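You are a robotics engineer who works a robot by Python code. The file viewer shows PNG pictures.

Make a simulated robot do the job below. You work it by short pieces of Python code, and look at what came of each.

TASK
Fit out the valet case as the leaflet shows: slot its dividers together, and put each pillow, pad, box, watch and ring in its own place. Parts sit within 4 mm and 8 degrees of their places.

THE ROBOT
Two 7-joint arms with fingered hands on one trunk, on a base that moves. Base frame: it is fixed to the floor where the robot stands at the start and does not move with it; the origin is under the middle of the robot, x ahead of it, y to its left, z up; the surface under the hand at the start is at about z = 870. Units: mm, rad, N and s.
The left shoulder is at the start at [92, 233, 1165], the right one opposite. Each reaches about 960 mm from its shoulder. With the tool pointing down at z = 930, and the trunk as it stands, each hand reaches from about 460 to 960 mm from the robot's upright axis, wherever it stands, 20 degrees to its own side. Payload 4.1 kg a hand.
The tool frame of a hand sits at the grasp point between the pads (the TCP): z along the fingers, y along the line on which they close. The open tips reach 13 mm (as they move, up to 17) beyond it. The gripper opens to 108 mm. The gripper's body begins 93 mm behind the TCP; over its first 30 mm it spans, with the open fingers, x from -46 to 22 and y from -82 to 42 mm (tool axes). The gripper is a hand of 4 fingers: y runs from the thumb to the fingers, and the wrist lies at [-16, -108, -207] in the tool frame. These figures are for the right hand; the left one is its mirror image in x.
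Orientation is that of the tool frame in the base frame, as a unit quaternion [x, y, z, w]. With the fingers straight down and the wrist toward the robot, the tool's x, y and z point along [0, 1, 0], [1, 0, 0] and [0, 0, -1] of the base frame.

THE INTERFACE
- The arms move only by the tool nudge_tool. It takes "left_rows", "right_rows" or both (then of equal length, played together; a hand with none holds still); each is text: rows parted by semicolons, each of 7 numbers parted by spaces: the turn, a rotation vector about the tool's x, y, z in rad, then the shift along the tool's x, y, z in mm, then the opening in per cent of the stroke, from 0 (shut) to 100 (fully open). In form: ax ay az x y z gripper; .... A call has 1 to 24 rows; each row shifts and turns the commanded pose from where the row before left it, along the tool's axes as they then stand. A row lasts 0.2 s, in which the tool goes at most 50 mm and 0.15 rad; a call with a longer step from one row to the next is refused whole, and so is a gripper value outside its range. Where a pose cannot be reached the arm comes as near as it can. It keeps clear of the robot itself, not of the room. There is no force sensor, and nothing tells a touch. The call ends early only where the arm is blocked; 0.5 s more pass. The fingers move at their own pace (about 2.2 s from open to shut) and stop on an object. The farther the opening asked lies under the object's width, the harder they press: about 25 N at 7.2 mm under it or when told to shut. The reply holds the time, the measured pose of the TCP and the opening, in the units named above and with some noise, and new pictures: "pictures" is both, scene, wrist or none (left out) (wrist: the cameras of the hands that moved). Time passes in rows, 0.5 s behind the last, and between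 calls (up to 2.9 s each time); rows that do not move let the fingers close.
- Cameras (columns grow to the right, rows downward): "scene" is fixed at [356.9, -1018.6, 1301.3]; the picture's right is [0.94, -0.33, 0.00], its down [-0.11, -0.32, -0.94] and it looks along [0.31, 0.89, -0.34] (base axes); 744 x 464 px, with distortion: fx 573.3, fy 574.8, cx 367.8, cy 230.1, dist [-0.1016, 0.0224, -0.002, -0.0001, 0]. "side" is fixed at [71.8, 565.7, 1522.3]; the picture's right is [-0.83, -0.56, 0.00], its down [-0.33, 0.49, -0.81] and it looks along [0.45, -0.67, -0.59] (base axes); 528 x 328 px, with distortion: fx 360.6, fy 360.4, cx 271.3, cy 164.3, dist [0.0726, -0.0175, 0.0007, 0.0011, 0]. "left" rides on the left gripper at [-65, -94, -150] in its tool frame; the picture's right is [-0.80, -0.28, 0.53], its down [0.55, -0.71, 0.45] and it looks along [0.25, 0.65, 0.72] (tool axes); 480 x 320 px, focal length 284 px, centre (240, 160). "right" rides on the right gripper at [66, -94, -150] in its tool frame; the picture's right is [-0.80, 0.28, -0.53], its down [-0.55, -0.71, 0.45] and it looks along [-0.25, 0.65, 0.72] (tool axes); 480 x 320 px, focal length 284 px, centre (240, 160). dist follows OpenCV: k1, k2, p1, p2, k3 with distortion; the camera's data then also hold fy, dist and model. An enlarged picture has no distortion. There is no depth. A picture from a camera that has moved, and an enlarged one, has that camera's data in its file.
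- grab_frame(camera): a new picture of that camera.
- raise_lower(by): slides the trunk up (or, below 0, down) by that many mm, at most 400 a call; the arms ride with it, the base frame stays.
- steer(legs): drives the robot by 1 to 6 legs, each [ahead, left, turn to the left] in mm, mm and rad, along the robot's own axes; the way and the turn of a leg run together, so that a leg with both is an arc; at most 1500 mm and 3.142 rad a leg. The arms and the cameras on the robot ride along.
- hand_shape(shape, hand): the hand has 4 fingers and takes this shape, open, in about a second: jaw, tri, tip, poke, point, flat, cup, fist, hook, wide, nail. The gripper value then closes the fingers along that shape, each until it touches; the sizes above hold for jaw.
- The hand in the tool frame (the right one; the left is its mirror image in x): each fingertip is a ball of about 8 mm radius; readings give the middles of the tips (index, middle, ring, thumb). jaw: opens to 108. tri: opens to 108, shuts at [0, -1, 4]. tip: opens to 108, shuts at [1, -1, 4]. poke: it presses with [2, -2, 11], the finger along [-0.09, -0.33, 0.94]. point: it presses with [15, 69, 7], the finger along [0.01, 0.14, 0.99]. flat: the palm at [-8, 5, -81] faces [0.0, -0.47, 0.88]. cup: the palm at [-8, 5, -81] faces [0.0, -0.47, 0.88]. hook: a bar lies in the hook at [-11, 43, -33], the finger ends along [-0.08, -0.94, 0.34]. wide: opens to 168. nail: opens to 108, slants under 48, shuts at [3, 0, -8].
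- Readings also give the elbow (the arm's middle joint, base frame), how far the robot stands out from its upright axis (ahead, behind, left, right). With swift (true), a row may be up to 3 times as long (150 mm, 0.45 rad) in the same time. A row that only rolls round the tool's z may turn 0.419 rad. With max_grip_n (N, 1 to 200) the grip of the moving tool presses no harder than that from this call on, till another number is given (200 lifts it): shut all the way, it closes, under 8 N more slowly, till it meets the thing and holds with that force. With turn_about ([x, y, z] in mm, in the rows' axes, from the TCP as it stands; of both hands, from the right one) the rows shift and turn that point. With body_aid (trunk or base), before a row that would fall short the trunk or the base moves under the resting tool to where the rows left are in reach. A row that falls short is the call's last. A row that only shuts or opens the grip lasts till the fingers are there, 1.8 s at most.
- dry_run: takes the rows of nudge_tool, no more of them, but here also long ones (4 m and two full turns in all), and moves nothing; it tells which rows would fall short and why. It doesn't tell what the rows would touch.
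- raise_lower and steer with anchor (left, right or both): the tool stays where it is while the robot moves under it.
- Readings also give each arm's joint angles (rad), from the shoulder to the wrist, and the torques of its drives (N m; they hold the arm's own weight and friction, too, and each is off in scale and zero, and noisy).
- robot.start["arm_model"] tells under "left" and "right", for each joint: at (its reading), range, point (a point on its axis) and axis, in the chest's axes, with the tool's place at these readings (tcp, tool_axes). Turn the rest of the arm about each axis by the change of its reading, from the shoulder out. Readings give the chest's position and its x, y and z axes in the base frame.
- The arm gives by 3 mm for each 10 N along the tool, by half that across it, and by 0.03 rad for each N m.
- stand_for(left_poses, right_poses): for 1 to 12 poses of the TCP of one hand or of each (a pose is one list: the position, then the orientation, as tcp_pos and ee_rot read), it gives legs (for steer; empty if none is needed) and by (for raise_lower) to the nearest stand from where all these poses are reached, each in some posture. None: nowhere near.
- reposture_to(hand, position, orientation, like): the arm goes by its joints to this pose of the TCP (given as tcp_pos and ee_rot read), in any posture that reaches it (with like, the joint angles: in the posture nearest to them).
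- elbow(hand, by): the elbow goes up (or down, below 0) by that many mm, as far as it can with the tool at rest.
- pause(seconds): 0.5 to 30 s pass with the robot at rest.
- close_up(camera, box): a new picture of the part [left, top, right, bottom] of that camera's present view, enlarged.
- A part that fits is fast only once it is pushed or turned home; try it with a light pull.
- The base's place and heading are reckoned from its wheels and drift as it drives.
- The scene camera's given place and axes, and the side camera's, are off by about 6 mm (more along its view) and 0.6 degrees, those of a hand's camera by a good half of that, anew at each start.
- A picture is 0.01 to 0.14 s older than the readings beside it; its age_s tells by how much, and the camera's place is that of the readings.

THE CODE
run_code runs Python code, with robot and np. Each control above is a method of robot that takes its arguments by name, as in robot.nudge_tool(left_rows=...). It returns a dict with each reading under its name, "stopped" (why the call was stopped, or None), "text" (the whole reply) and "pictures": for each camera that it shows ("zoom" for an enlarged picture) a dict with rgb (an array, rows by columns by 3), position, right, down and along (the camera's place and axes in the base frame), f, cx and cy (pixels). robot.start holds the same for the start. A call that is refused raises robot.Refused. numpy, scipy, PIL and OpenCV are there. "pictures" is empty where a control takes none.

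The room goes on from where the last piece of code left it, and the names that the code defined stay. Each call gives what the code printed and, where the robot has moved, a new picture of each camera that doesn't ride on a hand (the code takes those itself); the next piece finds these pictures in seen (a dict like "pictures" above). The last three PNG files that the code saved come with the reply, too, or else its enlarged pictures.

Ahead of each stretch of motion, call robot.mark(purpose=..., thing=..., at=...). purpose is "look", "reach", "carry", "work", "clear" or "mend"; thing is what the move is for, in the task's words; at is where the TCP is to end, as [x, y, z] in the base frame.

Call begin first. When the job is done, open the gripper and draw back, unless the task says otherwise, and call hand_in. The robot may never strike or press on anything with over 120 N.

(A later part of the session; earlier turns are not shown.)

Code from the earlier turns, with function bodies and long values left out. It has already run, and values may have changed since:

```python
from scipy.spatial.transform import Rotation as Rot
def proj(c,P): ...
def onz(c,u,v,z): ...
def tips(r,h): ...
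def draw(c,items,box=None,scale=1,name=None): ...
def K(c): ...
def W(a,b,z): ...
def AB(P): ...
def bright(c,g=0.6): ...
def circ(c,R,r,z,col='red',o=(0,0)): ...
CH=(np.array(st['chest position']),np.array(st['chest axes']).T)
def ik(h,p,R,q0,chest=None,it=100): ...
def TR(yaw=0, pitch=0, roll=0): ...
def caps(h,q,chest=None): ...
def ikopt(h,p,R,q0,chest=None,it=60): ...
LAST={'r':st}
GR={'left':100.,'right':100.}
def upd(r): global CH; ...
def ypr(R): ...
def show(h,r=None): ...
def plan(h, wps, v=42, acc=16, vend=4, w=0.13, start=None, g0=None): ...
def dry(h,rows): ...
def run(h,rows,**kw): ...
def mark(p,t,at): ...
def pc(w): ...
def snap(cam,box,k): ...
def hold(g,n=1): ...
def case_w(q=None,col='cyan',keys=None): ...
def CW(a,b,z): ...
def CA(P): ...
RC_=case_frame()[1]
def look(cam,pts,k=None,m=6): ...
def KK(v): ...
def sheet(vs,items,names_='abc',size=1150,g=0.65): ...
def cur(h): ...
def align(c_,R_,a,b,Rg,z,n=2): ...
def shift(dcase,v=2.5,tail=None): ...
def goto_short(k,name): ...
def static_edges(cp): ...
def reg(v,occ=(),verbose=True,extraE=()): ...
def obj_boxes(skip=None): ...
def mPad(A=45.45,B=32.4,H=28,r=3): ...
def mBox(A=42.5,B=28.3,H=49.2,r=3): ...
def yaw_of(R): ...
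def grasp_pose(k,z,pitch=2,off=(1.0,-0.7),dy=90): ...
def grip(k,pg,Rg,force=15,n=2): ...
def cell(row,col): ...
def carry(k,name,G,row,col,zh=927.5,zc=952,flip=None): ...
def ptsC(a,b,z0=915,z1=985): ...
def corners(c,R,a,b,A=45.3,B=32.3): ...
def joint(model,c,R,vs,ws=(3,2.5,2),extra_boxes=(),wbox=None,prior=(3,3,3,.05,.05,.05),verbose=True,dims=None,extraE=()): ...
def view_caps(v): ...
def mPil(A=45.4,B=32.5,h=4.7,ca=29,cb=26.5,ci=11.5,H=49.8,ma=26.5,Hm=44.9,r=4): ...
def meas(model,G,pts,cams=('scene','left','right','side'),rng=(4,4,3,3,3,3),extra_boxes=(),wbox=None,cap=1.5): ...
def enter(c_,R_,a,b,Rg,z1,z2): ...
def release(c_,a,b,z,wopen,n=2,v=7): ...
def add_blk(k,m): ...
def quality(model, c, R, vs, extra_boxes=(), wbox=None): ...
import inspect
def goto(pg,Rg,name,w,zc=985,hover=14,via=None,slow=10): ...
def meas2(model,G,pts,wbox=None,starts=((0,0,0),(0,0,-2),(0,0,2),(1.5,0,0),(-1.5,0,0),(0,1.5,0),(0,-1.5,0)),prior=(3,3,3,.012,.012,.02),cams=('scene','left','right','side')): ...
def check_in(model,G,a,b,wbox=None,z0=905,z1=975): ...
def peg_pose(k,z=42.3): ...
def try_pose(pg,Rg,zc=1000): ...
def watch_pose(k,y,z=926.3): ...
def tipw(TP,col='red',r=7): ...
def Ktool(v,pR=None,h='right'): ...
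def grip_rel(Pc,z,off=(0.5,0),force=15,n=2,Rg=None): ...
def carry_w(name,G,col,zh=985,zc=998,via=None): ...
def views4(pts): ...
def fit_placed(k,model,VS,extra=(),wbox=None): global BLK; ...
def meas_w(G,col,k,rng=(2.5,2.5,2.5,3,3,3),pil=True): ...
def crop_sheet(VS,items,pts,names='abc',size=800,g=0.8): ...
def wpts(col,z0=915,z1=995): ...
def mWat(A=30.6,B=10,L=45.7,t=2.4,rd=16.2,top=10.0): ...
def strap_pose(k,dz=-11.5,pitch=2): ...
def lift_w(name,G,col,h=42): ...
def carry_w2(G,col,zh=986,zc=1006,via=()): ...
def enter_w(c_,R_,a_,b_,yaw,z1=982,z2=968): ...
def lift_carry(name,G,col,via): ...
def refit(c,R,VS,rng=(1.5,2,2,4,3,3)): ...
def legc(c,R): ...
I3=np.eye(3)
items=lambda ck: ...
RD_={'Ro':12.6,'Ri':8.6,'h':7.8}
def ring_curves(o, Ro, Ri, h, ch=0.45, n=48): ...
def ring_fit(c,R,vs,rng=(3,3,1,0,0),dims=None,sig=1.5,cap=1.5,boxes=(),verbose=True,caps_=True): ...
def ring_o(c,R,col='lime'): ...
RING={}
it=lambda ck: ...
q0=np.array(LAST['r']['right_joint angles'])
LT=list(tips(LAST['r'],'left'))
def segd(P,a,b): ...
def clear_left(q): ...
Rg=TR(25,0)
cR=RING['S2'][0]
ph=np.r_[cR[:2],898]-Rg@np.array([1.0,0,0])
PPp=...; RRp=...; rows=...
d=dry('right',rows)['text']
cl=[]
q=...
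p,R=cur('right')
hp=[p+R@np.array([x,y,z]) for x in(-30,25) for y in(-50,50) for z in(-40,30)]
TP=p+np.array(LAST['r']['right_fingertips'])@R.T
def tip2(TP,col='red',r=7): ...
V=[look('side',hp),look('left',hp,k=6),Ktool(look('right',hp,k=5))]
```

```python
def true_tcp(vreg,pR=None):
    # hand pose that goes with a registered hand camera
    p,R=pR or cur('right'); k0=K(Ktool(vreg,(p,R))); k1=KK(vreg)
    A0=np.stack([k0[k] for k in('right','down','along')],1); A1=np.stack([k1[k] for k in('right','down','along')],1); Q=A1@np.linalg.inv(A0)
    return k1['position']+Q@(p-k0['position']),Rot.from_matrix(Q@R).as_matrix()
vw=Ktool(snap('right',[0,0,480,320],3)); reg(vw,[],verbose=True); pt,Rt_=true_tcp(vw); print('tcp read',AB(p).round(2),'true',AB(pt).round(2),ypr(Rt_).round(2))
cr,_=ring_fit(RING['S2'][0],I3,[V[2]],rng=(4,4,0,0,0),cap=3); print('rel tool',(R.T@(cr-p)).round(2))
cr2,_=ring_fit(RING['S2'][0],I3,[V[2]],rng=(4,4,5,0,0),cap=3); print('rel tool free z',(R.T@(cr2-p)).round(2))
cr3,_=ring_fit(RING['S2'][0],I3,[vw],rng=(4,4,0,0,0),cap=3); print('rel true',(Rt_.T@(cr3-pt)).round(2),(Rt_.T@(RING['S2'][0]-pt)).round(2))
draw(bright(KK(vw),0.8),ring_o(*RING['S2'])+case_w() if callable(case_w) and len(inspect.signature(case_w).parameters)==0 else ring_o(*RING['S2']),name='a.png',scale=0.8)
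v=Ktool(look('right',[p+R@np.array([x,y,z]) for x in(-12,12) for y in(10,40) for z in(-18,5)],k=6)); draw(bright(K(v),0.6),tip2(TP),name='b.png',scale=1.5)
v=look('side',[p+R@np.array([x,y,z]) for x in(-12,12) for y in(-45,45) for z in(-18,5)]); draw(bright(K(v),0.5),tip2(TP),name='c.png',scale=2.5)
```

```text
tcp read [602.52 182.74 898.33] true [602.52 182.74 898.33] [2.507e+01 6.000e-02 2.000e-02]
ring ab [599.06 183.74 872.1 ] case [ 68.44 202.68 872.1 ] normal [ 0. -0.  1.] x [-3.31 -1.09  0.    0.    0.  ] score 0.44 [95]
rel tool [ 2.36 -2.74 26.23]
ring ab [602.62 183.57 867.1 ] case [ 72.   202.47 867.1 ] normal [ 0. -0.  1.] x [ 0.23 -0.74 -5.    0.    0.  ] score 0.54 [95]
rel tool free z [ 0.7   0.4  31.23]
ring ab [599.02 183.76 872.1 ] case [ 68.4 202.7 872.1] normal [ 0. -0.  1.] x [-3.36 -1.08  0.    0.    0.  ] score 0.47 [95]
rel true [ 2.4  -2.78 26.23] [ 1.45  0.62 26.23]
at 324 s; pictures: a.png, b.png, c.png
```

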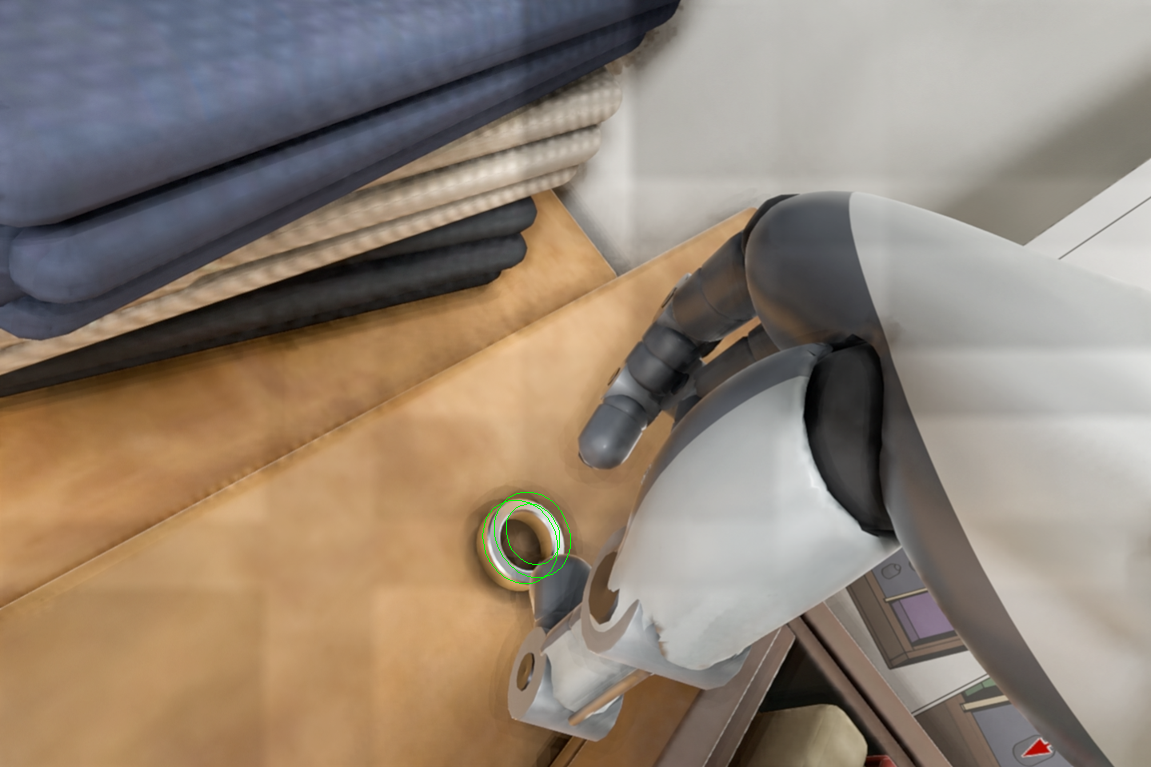

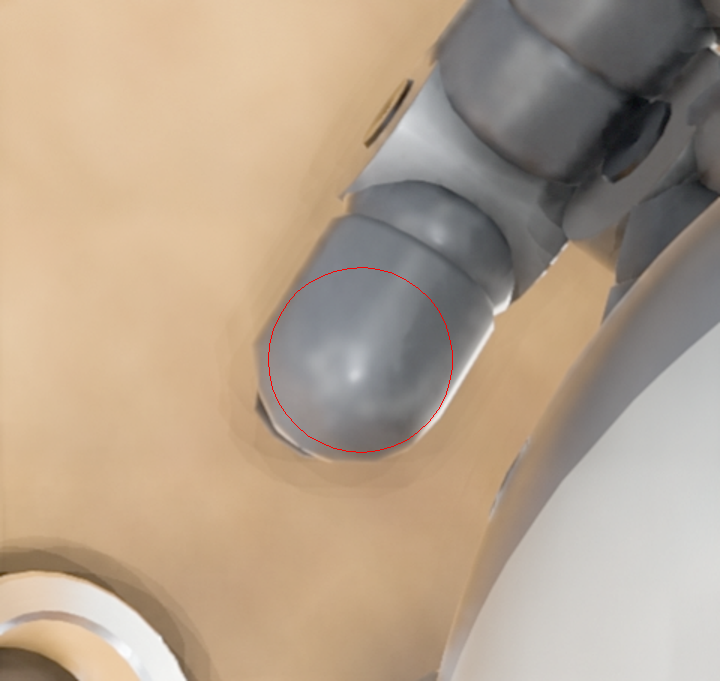

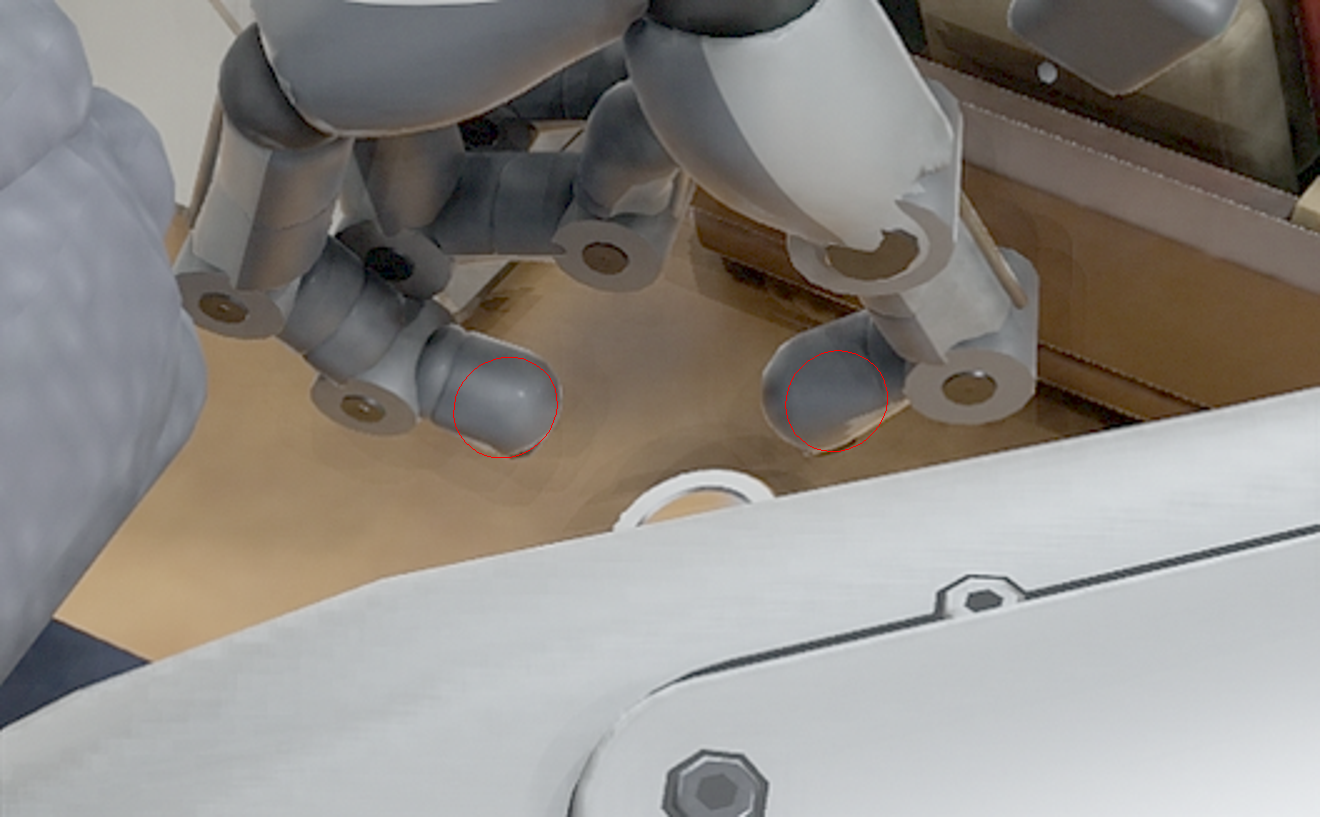

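```python
def nail_grip(d,force=5):
    p,R=cur('right'); pg=p+R@np.array([d[0],d[1],0])-[0,0,d[2]]
    rows,_,_=plan('right',[dict(p=pg+[0,0,9],R=R,v=10,r=3),dict(p=pg,v=4)],vend=1.5); rows=np.vstack([rows,hold(GR['right']),hold(0,2)])
    r=run('right',rows,max_grip_n=force); print('aim',AB(pg).round(1),r['right_fingertips']); return r
nail_grip([0.6,-0.4,28.0])
p,R=cur('right'); hp=[p+R@np.array([x,y,z]) for x in(-20,20) for y in(-40,40) for z in(-25,8)]
V=[look('left',hp,k=6),Ktool(look('right',hp,k=6))]
sheet(V,lambda ck:[],size=800,g=0.7)
```

```text
right t 326.7 ab [603.2 184.6 871.2] ypr [24.98  0.2   0.11] w 21.1 q [ 1.34  0.06 -1.51  1.49  0.65 -1.14  1.34] elb [ 447. -140. 1116.] stop None
aim [601.9 183.1 870.3] [[1.5, 18.7, -8.2], [-9.4, -4.9, -58.2], [-26.6, -6.6, -67.7], [1.1, -18.1, -8.8]]
at 327 s; pictures: scene, side, a.png, b.png
```

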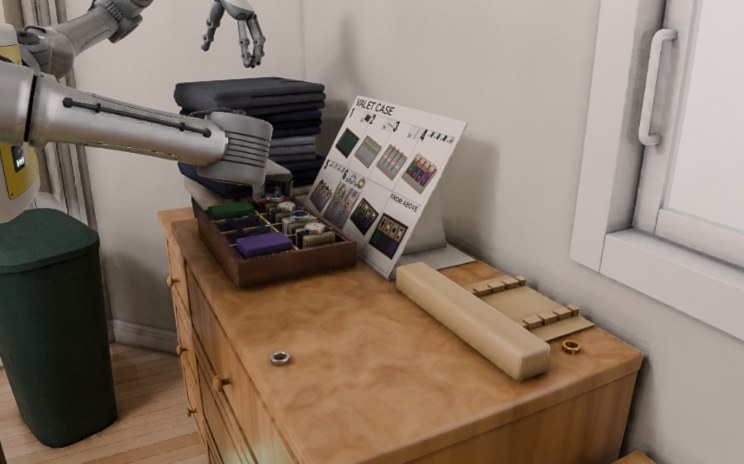

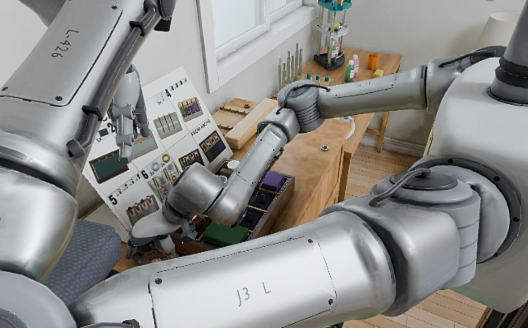

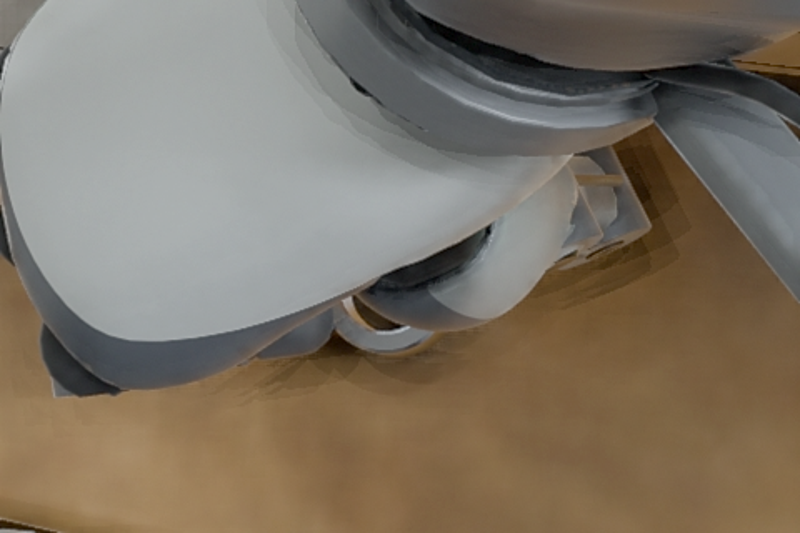

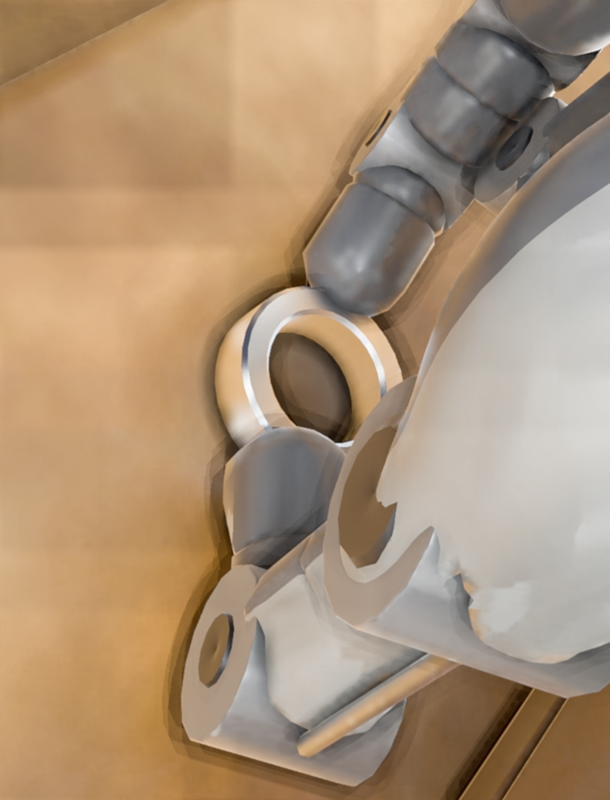

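```python
PEG={'1f':CW(-26.5,35.5,913.2),'1n':CW(-70.5,35.5,913.2),'2f':CW(-26.5,-35.5,913.2),'2n':CW(-70.5,-35.5,913.2)}
def ring_in_hand(rng=(4,4,4,20,20),show_=True,extra=()):
    p,R=cur('right'); hp=[p+R@np.array([x,y,z]) for x in(-20,20) for y in(-40,40) for z in(-25,10)]
    v=Ktool(look('right',hp,k=6)); c0=p+R@np.array([1.3,0,1.0])
    c,Rr=ring_fit(c0,R@np.diag([1,-1,-1.]),[v]+list(extra),rng=rng,cap=3); print('in tool',(R.T@(c-p)).round(2),(R.T@Rr[:,2]).round(3))
    if show_: sheet([v]+list(extra),lambda ck:ring_o(c,Rr),size=800,g=0.7)
    return c,Rr,v
def lift_ring(name,peg,n=3):
    p,R=cur('right'); mark('carry',name,PEG[peg]+[0,0,8])
    r=run('right',np.array([np.r_[0,0,0,R.T@np.array([0,0,8.]),0]]*n)); print(r['right_fingertips']); return r
lift_ring('silver ring','1f')
c,Rr,v=ring_in_hand()
```

```text
right t 327.8 ab [603.  184.6 894.5] ypr [24.98  0.15  0.21] w 21.8 q [ 1.37  0.08 -1.48  1.52  0.68 -1.18  1.33] elb [ 450. -147. 1128.] stop None
[[1.5, 18.7, -8.2], [-8.6, -2.8, -61.4], [-26.8, -5.9, -69.4], [1.1, -18.1, -8.8]]
ring ab [606.61 185.78 890.62] case [ 76.02 204.63 890.62] normal [-0.054 -0.082  0.995] x [ 3.59  0.54 -3.17 -4.56 -2.82] score 0.36 [79]
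in tool [-0.03  3.61  4.16] [-0.049 -0.08  -0.996]
at 328 s; pictures: scene, side, a.png
```

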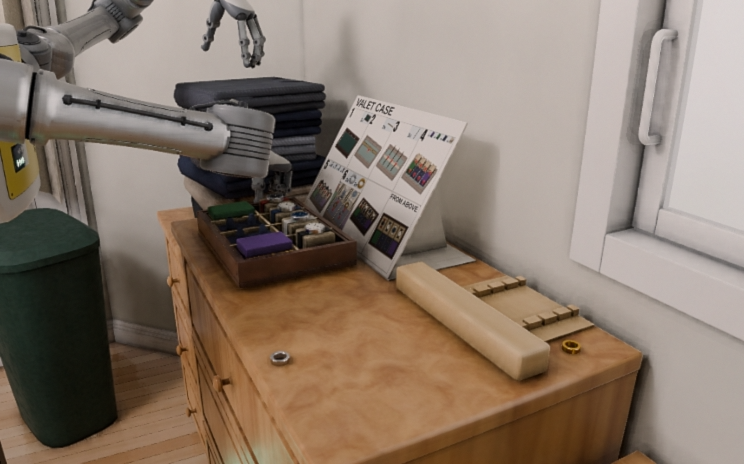

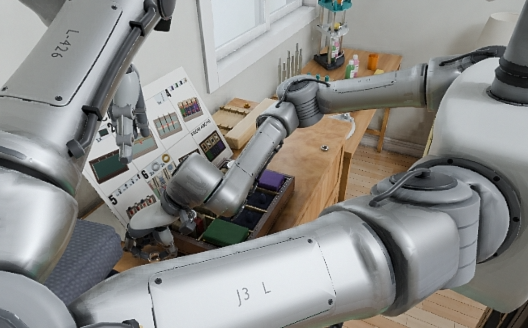

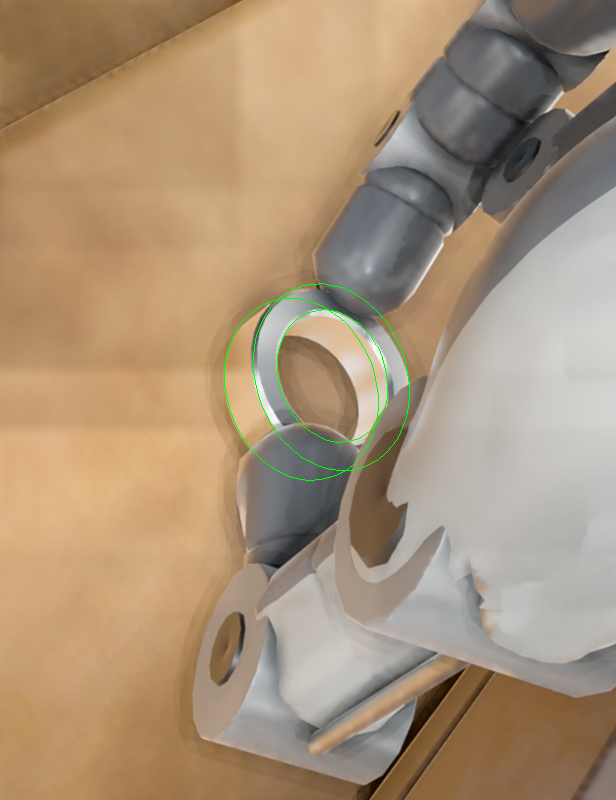

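```python
RO=np.array([1.3,0.2,0.8])   # ring bottom centre in the tool frame
def carry_ring(peg,yaw,via,zc=960,zh=941.5):
    Rg=TR(yaw,0); pT=np.r_[PEG[peg][:2],zh]-Rg@RO
    wps=list(via)+[dict(p=np.r_[pT[:2],zc],R=Rg,r=14),dict(p=pT,v=8)]
    rows,PPp,RRp=plan('right',wps,v=34,acc=12,w=0.13); d=dry('right',rows)['text']; print(len(rows),d[:22])
    q=np.array(LAST['r']['right_joint angles']); cl=[]
    for P_,R__ in zip(PPp,RRp): q,_,_=ik('right',P_,R__,q); cl.append(round(clear_left(q)))
    print(min(cl),np.array([AB(x) for x in PPp]).round(0).tolist())
    if not d.startswith('every') or min(cl)<15: print(d); return False
    r=run('right',rows); print(r['right_fingertips']); return True
def peg_o(P,col='red'): return circ(P,RC_,7.8,0,col)+circ(P,RC_,7.8,15,col)+circ(P,RC_,4,24,col)
def ring_views(peg):
    p,R=cur('right'); pts=[PEG[peg]+np.array([x,y,z]) for x in(-30,30) for y in(-30,30) for z in(0,50)]
    VS=views4(pts); occ=[(p+R@RO,R,np.array([-16,-16,-11.]),np.array([16,16,3.]))]
    for v in VS:
        if v['cam'] in('left','right'): reg(v,occ,verbose=False)
    return VS,pts
carry_ring('1f',48,[dict(p=W(598,184,925),r=20,v=18),dict(p=W(565,175,962),R=TR(25,0),r=30,v=24)])
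VS,pts=ring_views('1f'); pt,Rt_=true_tcp(VS[2]); print('tcp read',CA(cur('right')[0]).round(2),'true',CA(pt).round(2))
c0=pt+Rt_@RO; print(CA(c0).round(2))
c_,R_=ring_fit(c0,Rt_@np.diag([1,-1,-1.]),VS,rng=(3,3,3,15,15),cap=3)
crop_sheet([VS[0],VS[2],VS[3]],lambda ck:ring_o(c_,R_)+peg_o(PEG['1f']),pts,size=800,g=0.7)
```

```text
13 every row is in reach

42 [[603.0, 184.0, 895.0], [601.0, 184.0, 906.0], [597.0, 183.0, 922.0], [585.0, 181.0, 939.0], [570.0, 173.0, 954.0], [557.0, 153.0, 961.0], [546.0, 123.0, 961.0], [535.0, 92.0, 961.0], [524.0, 63.0, 961.0], [516.0, 40.0, 960.0], [510.0, 24.0, 960.0], [508.0, 16.0, 956.0], [507.0, 14.0, 949.0], [507.0, 14.0, 942.0]]
right t 330.8 ab [507.4  13.6 942.5] ypr [48.09 -0.37 -0.35] w 0.1 q [ 1.3   0.63 -1.44  2.2   0.76 -1.07  1.01] elb [ 450. -352. 1164.] stop None
[[4.2, 6.4, -7.9], [-9.0, -3.8, -58.0], [-26.7, -7.3, -65.9], [2.8, -5.8, -9.0]]
tcp read [-25.3   34.11 942.67] true [-25.11  34.31 943.32]
[-25.94  35.33 942.51]
ring ab [509.14  10.68 945.73] case [-23.53  30.7  945.73] normal [-0.063  0.321  0.945] x [ 2.66 -3.    3.   11.04 15.  ] score 0.29 [49, 29, 29, 31]
at 331 s; pictures: scene, side, a.png, b.png, c.png
```

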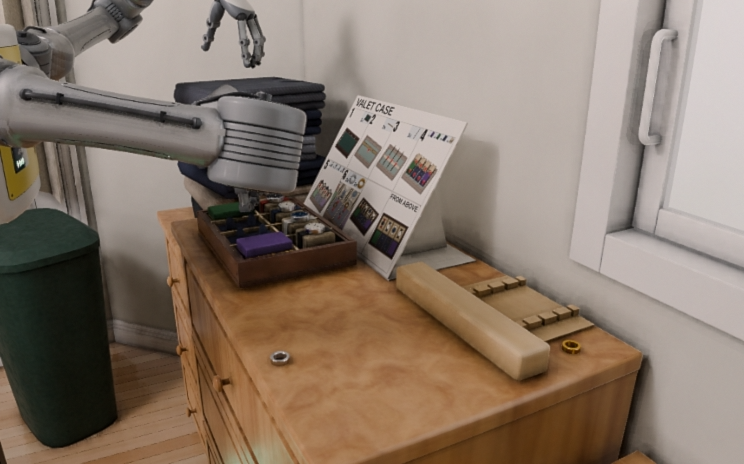

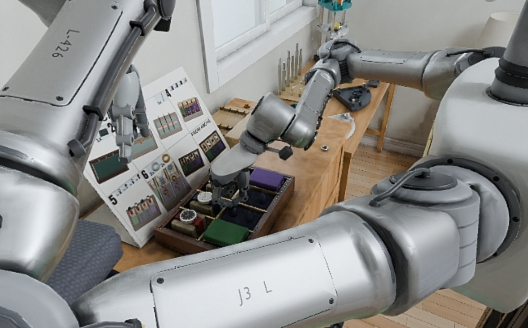

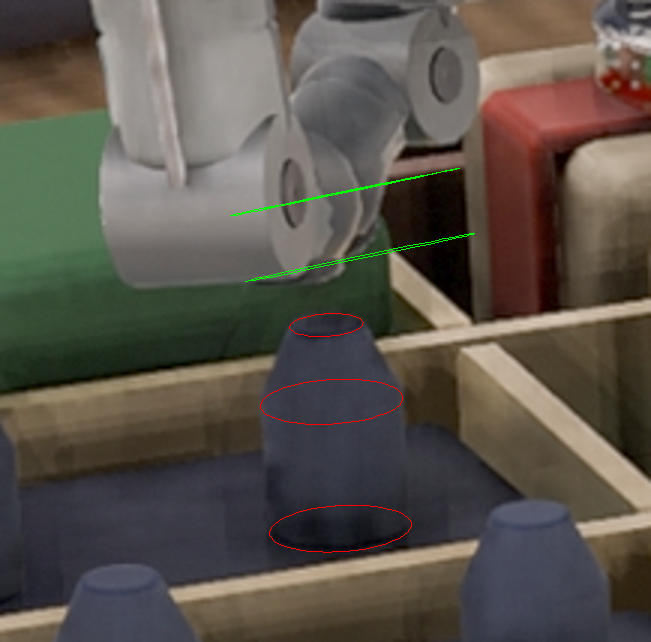

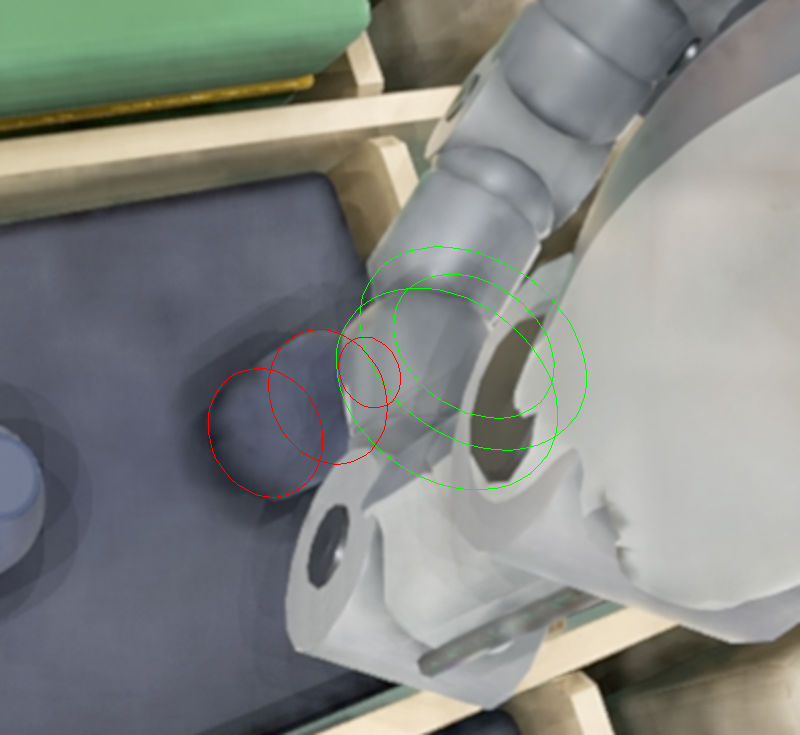

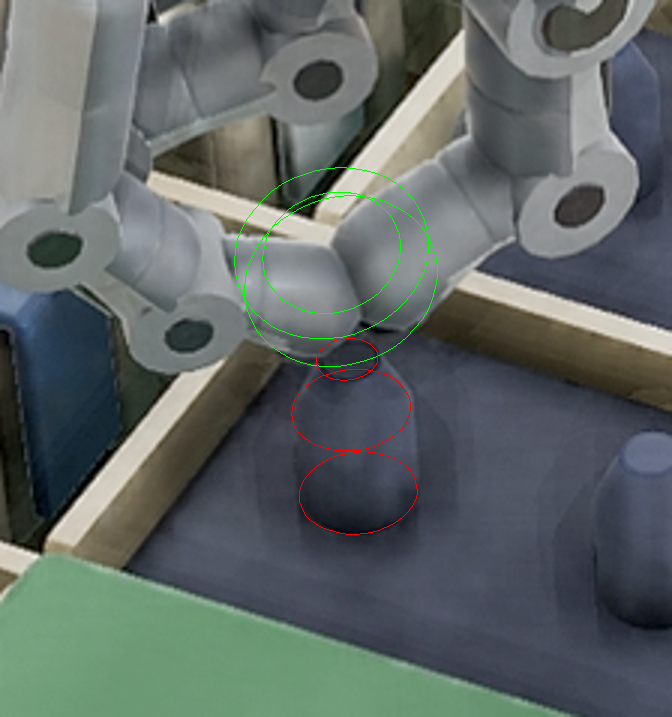

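```python
from PIL import Image
ims={}
for c in ['left','right','side','scene']:
    r=robot.grab_frame(camera=c)
    ims[c]=r['pictures'][c]
    print(c, ims[c]['rgb'].shape)
def up(a,s): 
    return np.array(Image.fromarray(a).resize((int(a.shape[1]*s),int(a.shape[0]*s)),Image.LANCZOS))
Image.fromarray(up(ims['left']['rgb'],2.5)).save('/tmp/l.png')
Image.fromarray(up(ims['right']['rgb'],2.5)).save('/tmp/r.png')
Image.fromarray(up(ims['side']['rgb'],2.5)).save('/tmp/s.png')
```

```text
left (320, 480, 3)
right (320, 480, 3)
side (328, 528, 3)
scene (464, 744, 3)
at 331 s; pictures: l.png, r.png, s.png
```

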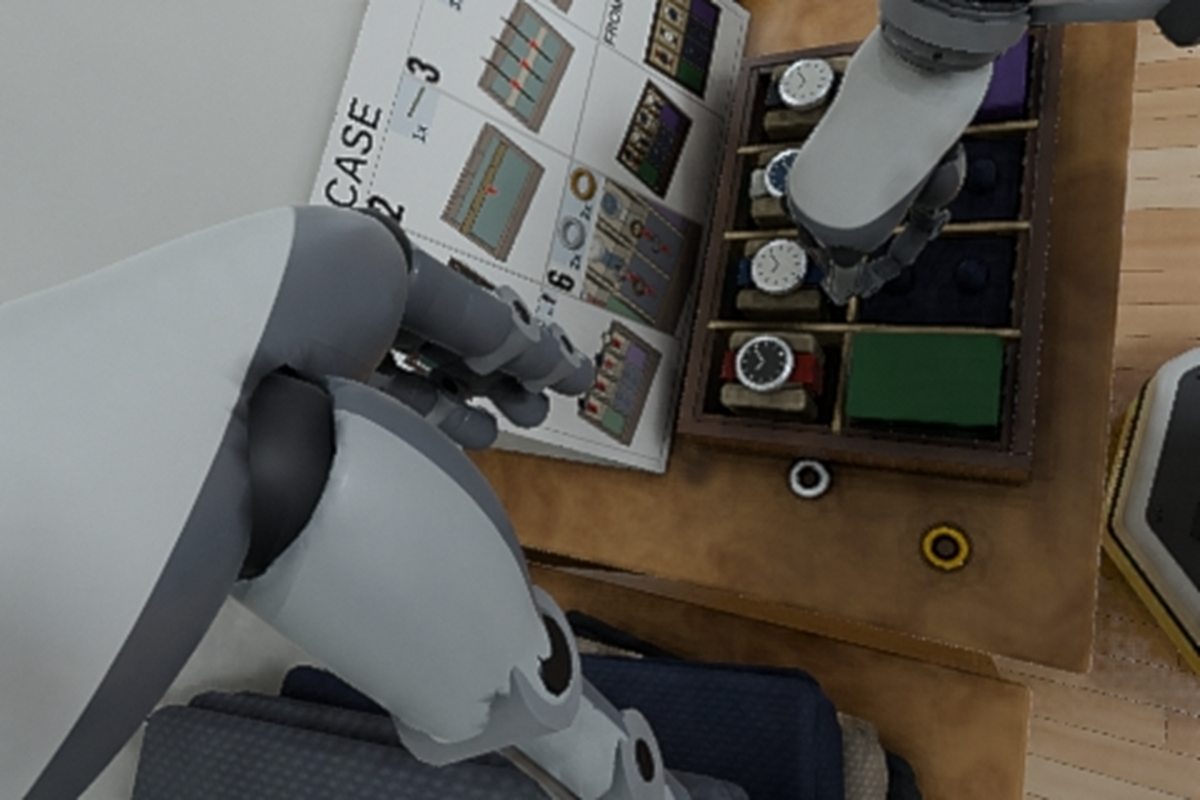

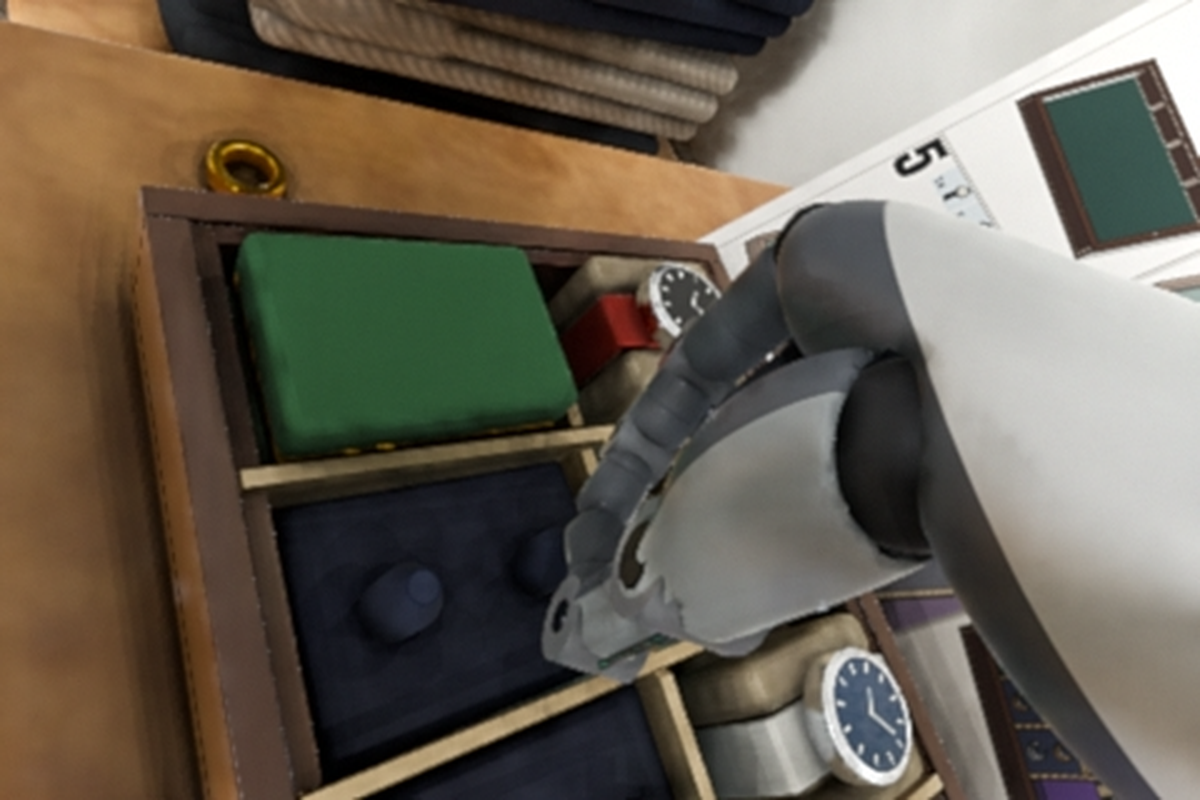

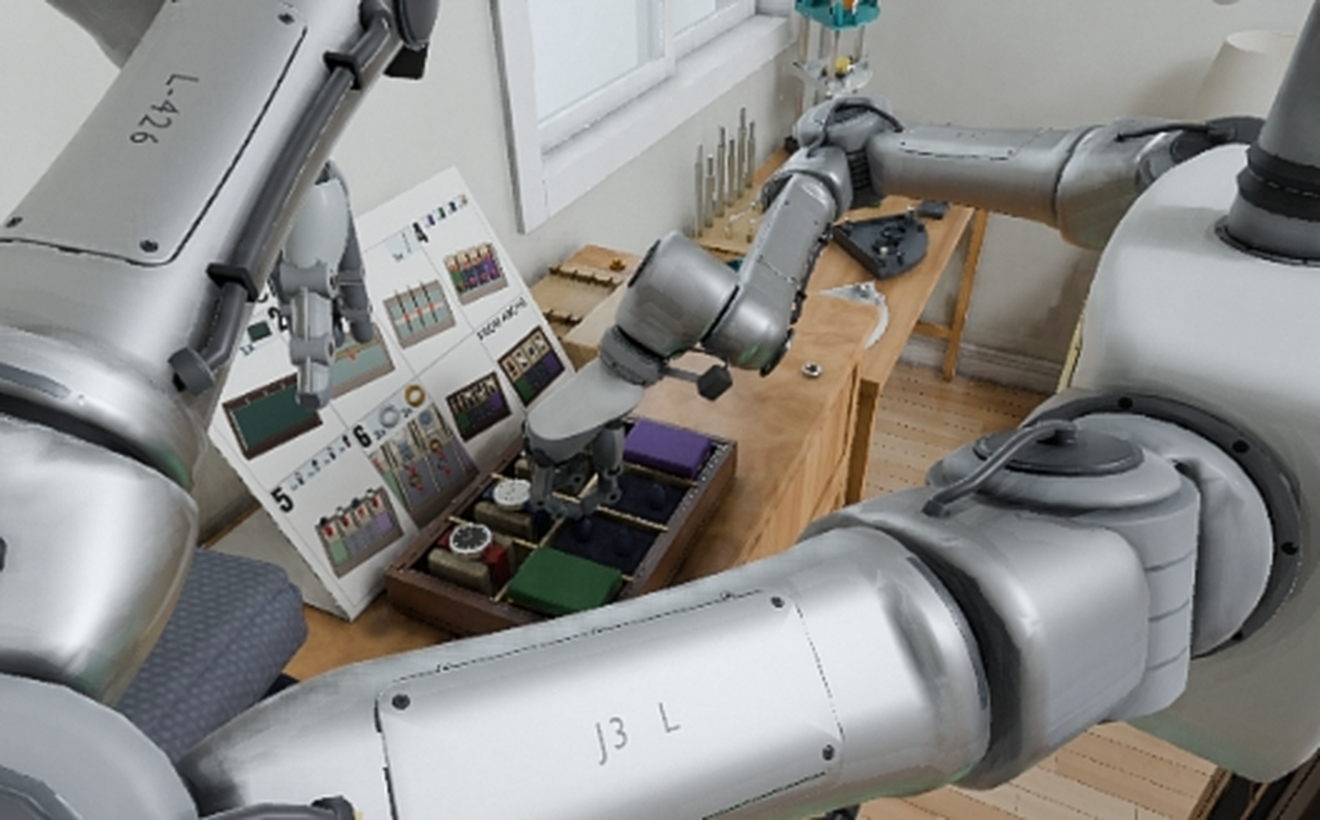

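```python
import inspect
print(RD_)
cl=ims['left']; cl['cam']='left'
kl=K(cl)
P=onz(kl,809/2.5,478/2.5,879); print(AB(P))
P2=onz(kl,946/2.5,548/2.5,879); print(AB(P2), {k:AB(v[0]).round(1) for k,v in RING.items()})
c0=np.r_[P[:2],872]
vL=look('left',[c0+[x,y,z] for x in(-35,35) for y in(-35,35) for z in(0,10)],k=6)
p,R=cur('right')
hp=[p+R@np.array([x,y,z]) for x in(-25,25) for y in(-40,40) for z in(-35,10)]
vN=look('left',hp,k=6); vN2=look('right',hp,k=6); vN3=look('scene',hp,k=6)
for v,n in [(vL,'a'),(vN,'b'),(vN2,'c')]:
    a=v['rgb']; s=900/max(a.shape[:2]); a=(255*(a/255.)**0.7).astype(np.uint8); Image.fromarray(up(a,s)).save(f'/tmp/{n}.png'); print(a.shape)
```

```text
{'Ro': 13.0, 'Ri': 8.7, 'h': 8.0}
[553.89037223 152.87257213 879.        ]
[461.69909393 185.63916692 879.        ] {'S2': array([602.5, 184.3, 872.1]), 'G2': array([461. , 183.8, 872.1]), 'S1': array([ 413.4, -409.4,  872.1]), 'G1': array([ 781.9, -568. ,  872.1])}
(365, 480, 3)
(475, 480, 3)
(1090, 903, 3)
at 331 s; pictures: a.png, b.png, c.png
```

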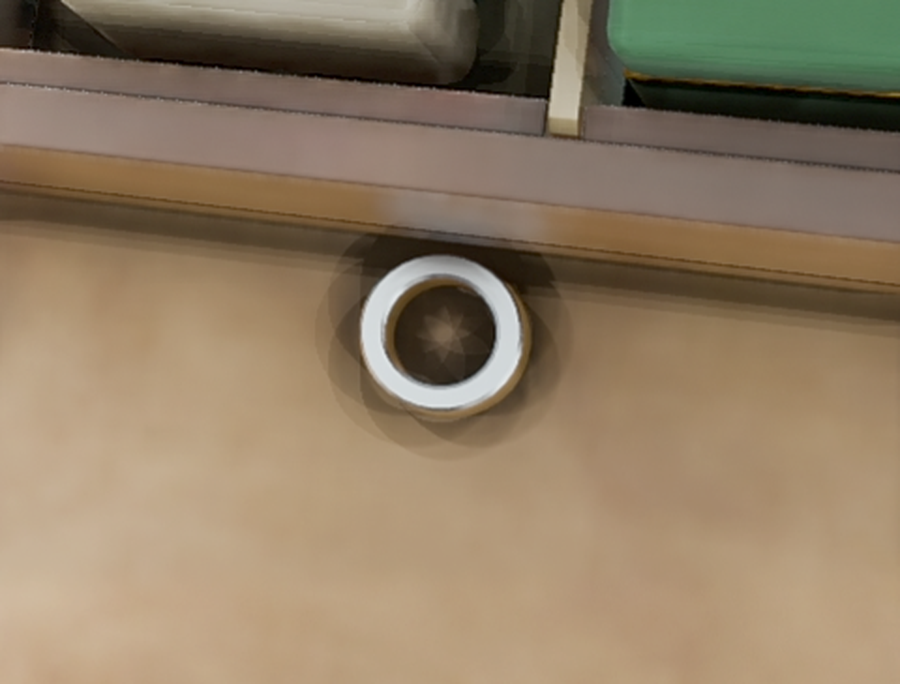

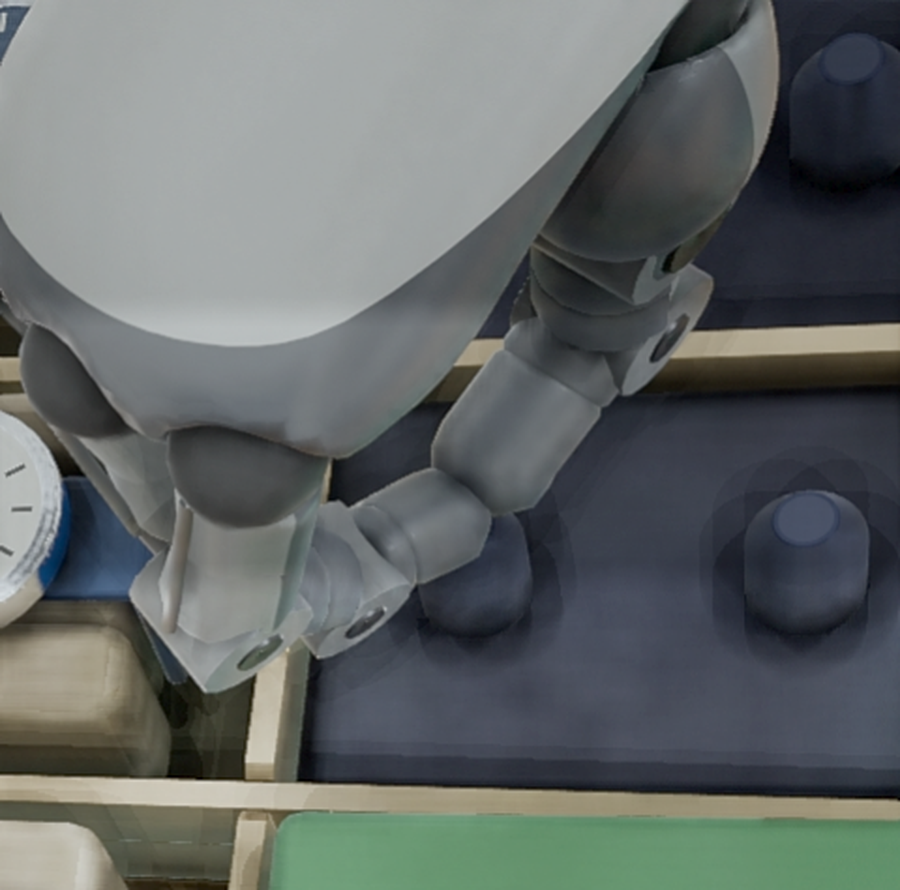

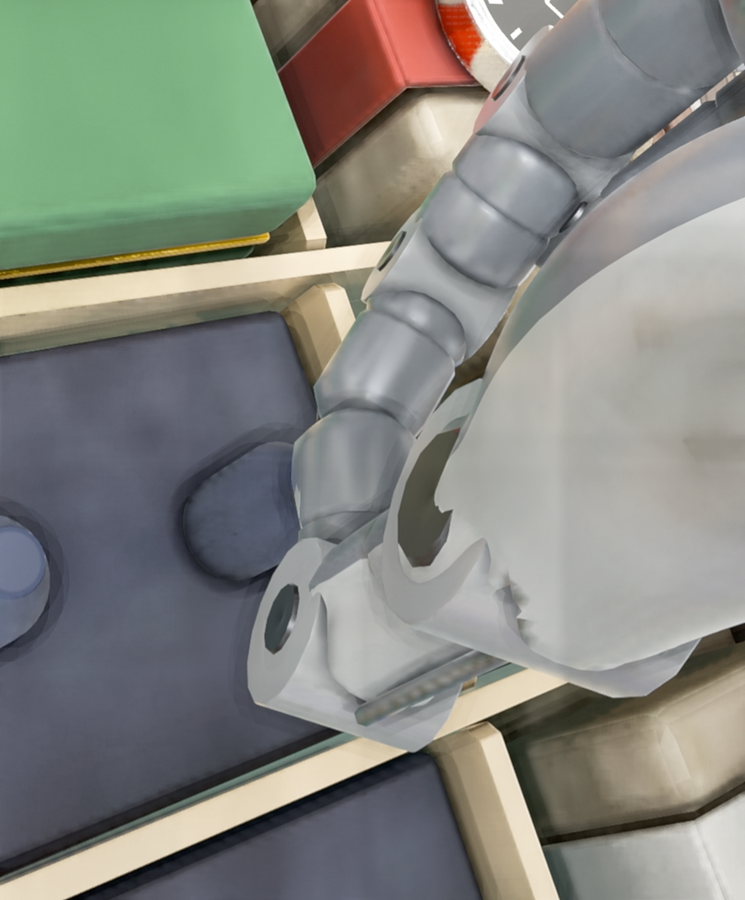

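```python
import os
def sv(v,n,size=1000,g=0.7):
    a=v['rgb']; s=size/max(a.shape[:2]); a=(255*(a/255.)**g).astype(np.uint8); Image.fromarray(up(a,s)).save(f'{n}.png')
sv(V[1],'a'); sv(vw,'b',1300); sv(V[0],'c')
```

```text
at 331 s; pictures: a.png, b.png, c.png
```

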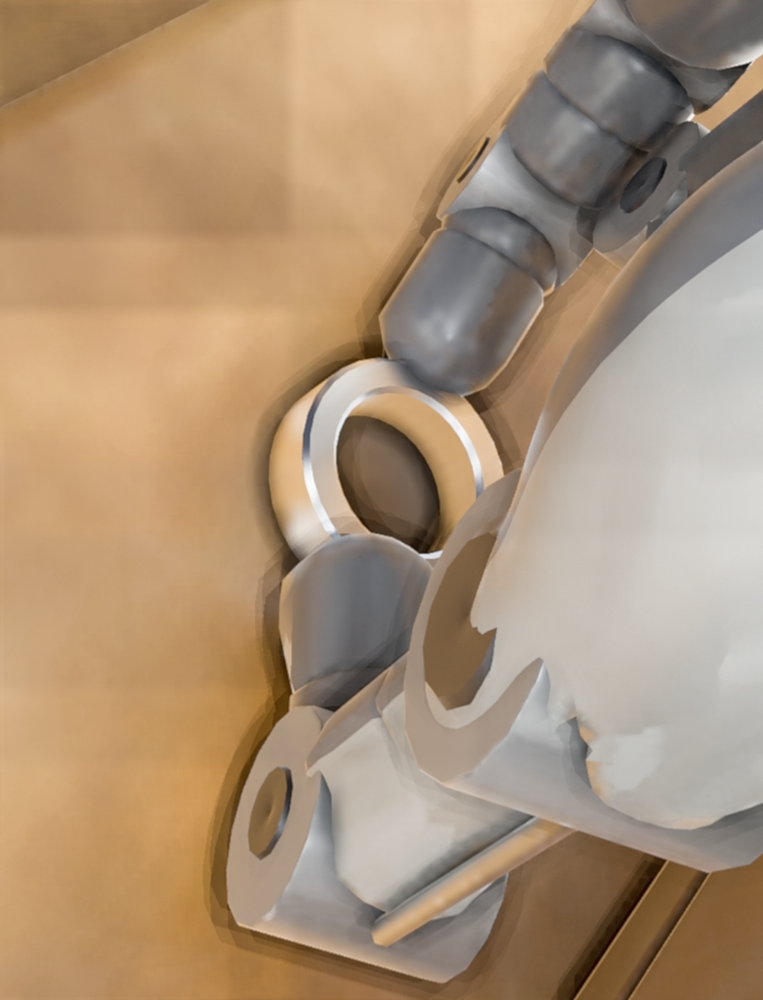

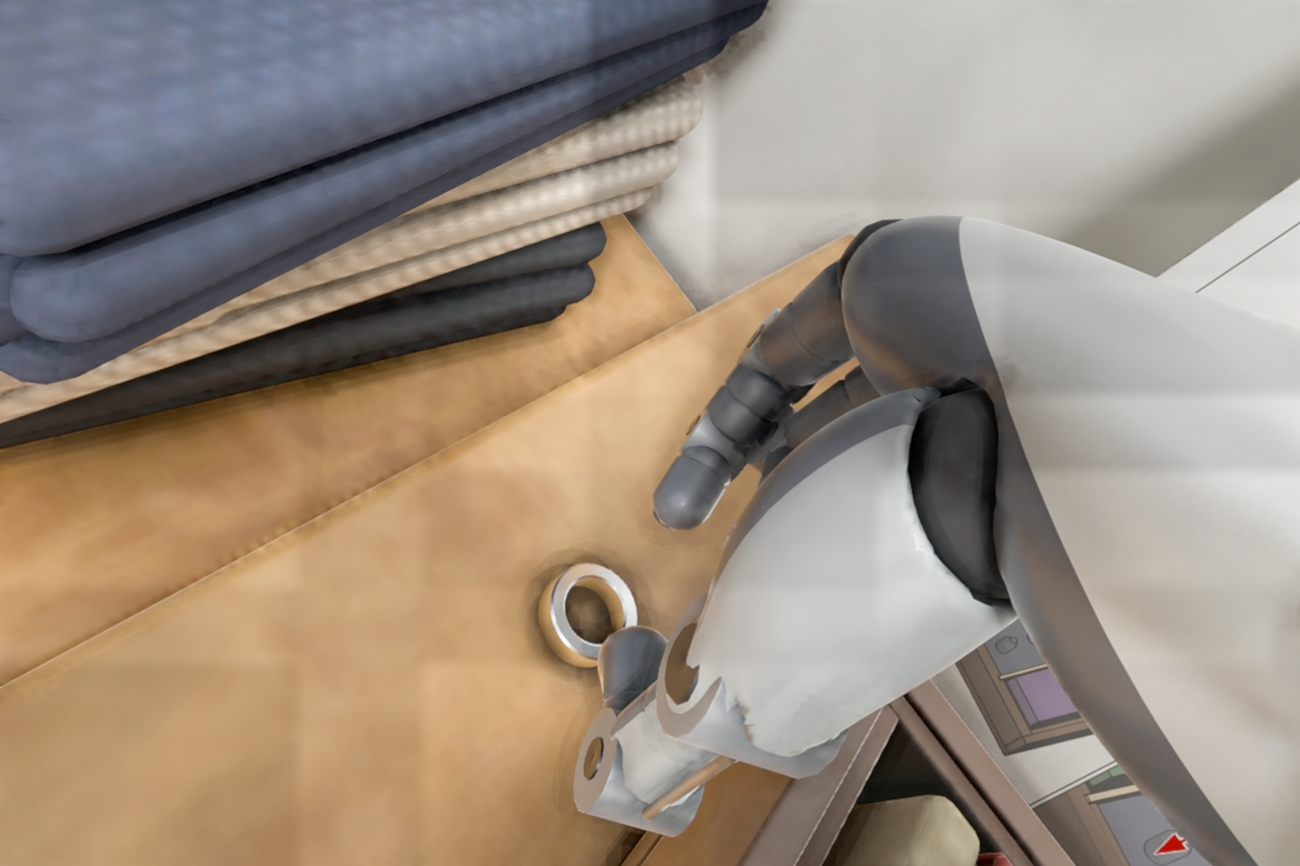

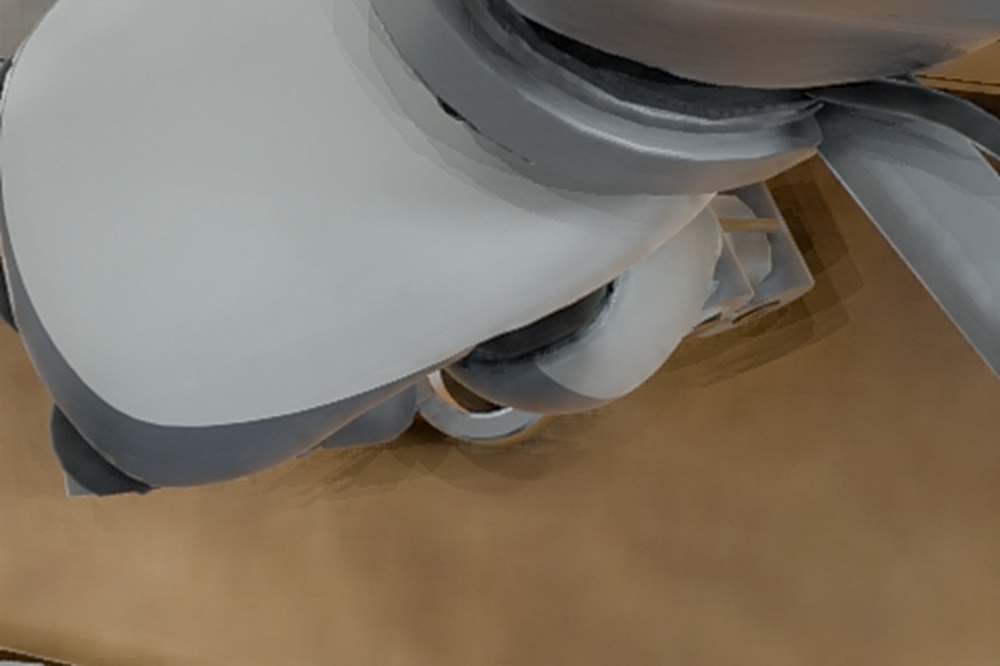

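```python
p,R=cur('right')
hp=[p+R@np.array([x,y,z]) for x in(-12,12) for y in(-40,40) for z in(-30,8)]
TP=tips(LAST['r'],'right')
vs=[look('side',hp),look('scene',hp)]
def crop_at(v,P,half,n,g=0.7,size=900,marks=()):
    ck=KK(v); uv=proj(ck,P); 
    d=np.linalg.norm(P-ck['position']); h=int(half*ck['f']/d); u0,v0=int(uv[0]-h),int(uv[1]-h)
    im=Image.fromarray((255*(v['rgb']/255.)**g).astype(np.uint8)).crop((u0,v0,u0+2*h,v0+2*h)).resize((size,size),Image.LANCZOS); im.save(n+'.png')
crop_at(vs[0],p+[0,0,10],45,'a'); crop_at(vs[1],p+[0,0,10],45,'b')
a=vw['rgb']; im=Image.fromarray((255*(a/255.)**0.7).astype(np.uint8)).crop((680,420,880,620)).resize((800,800),Image.LANCZOS); im.save('c.png')
```

```text
at 331 s; pictures: a.png, b.png, c.png
```

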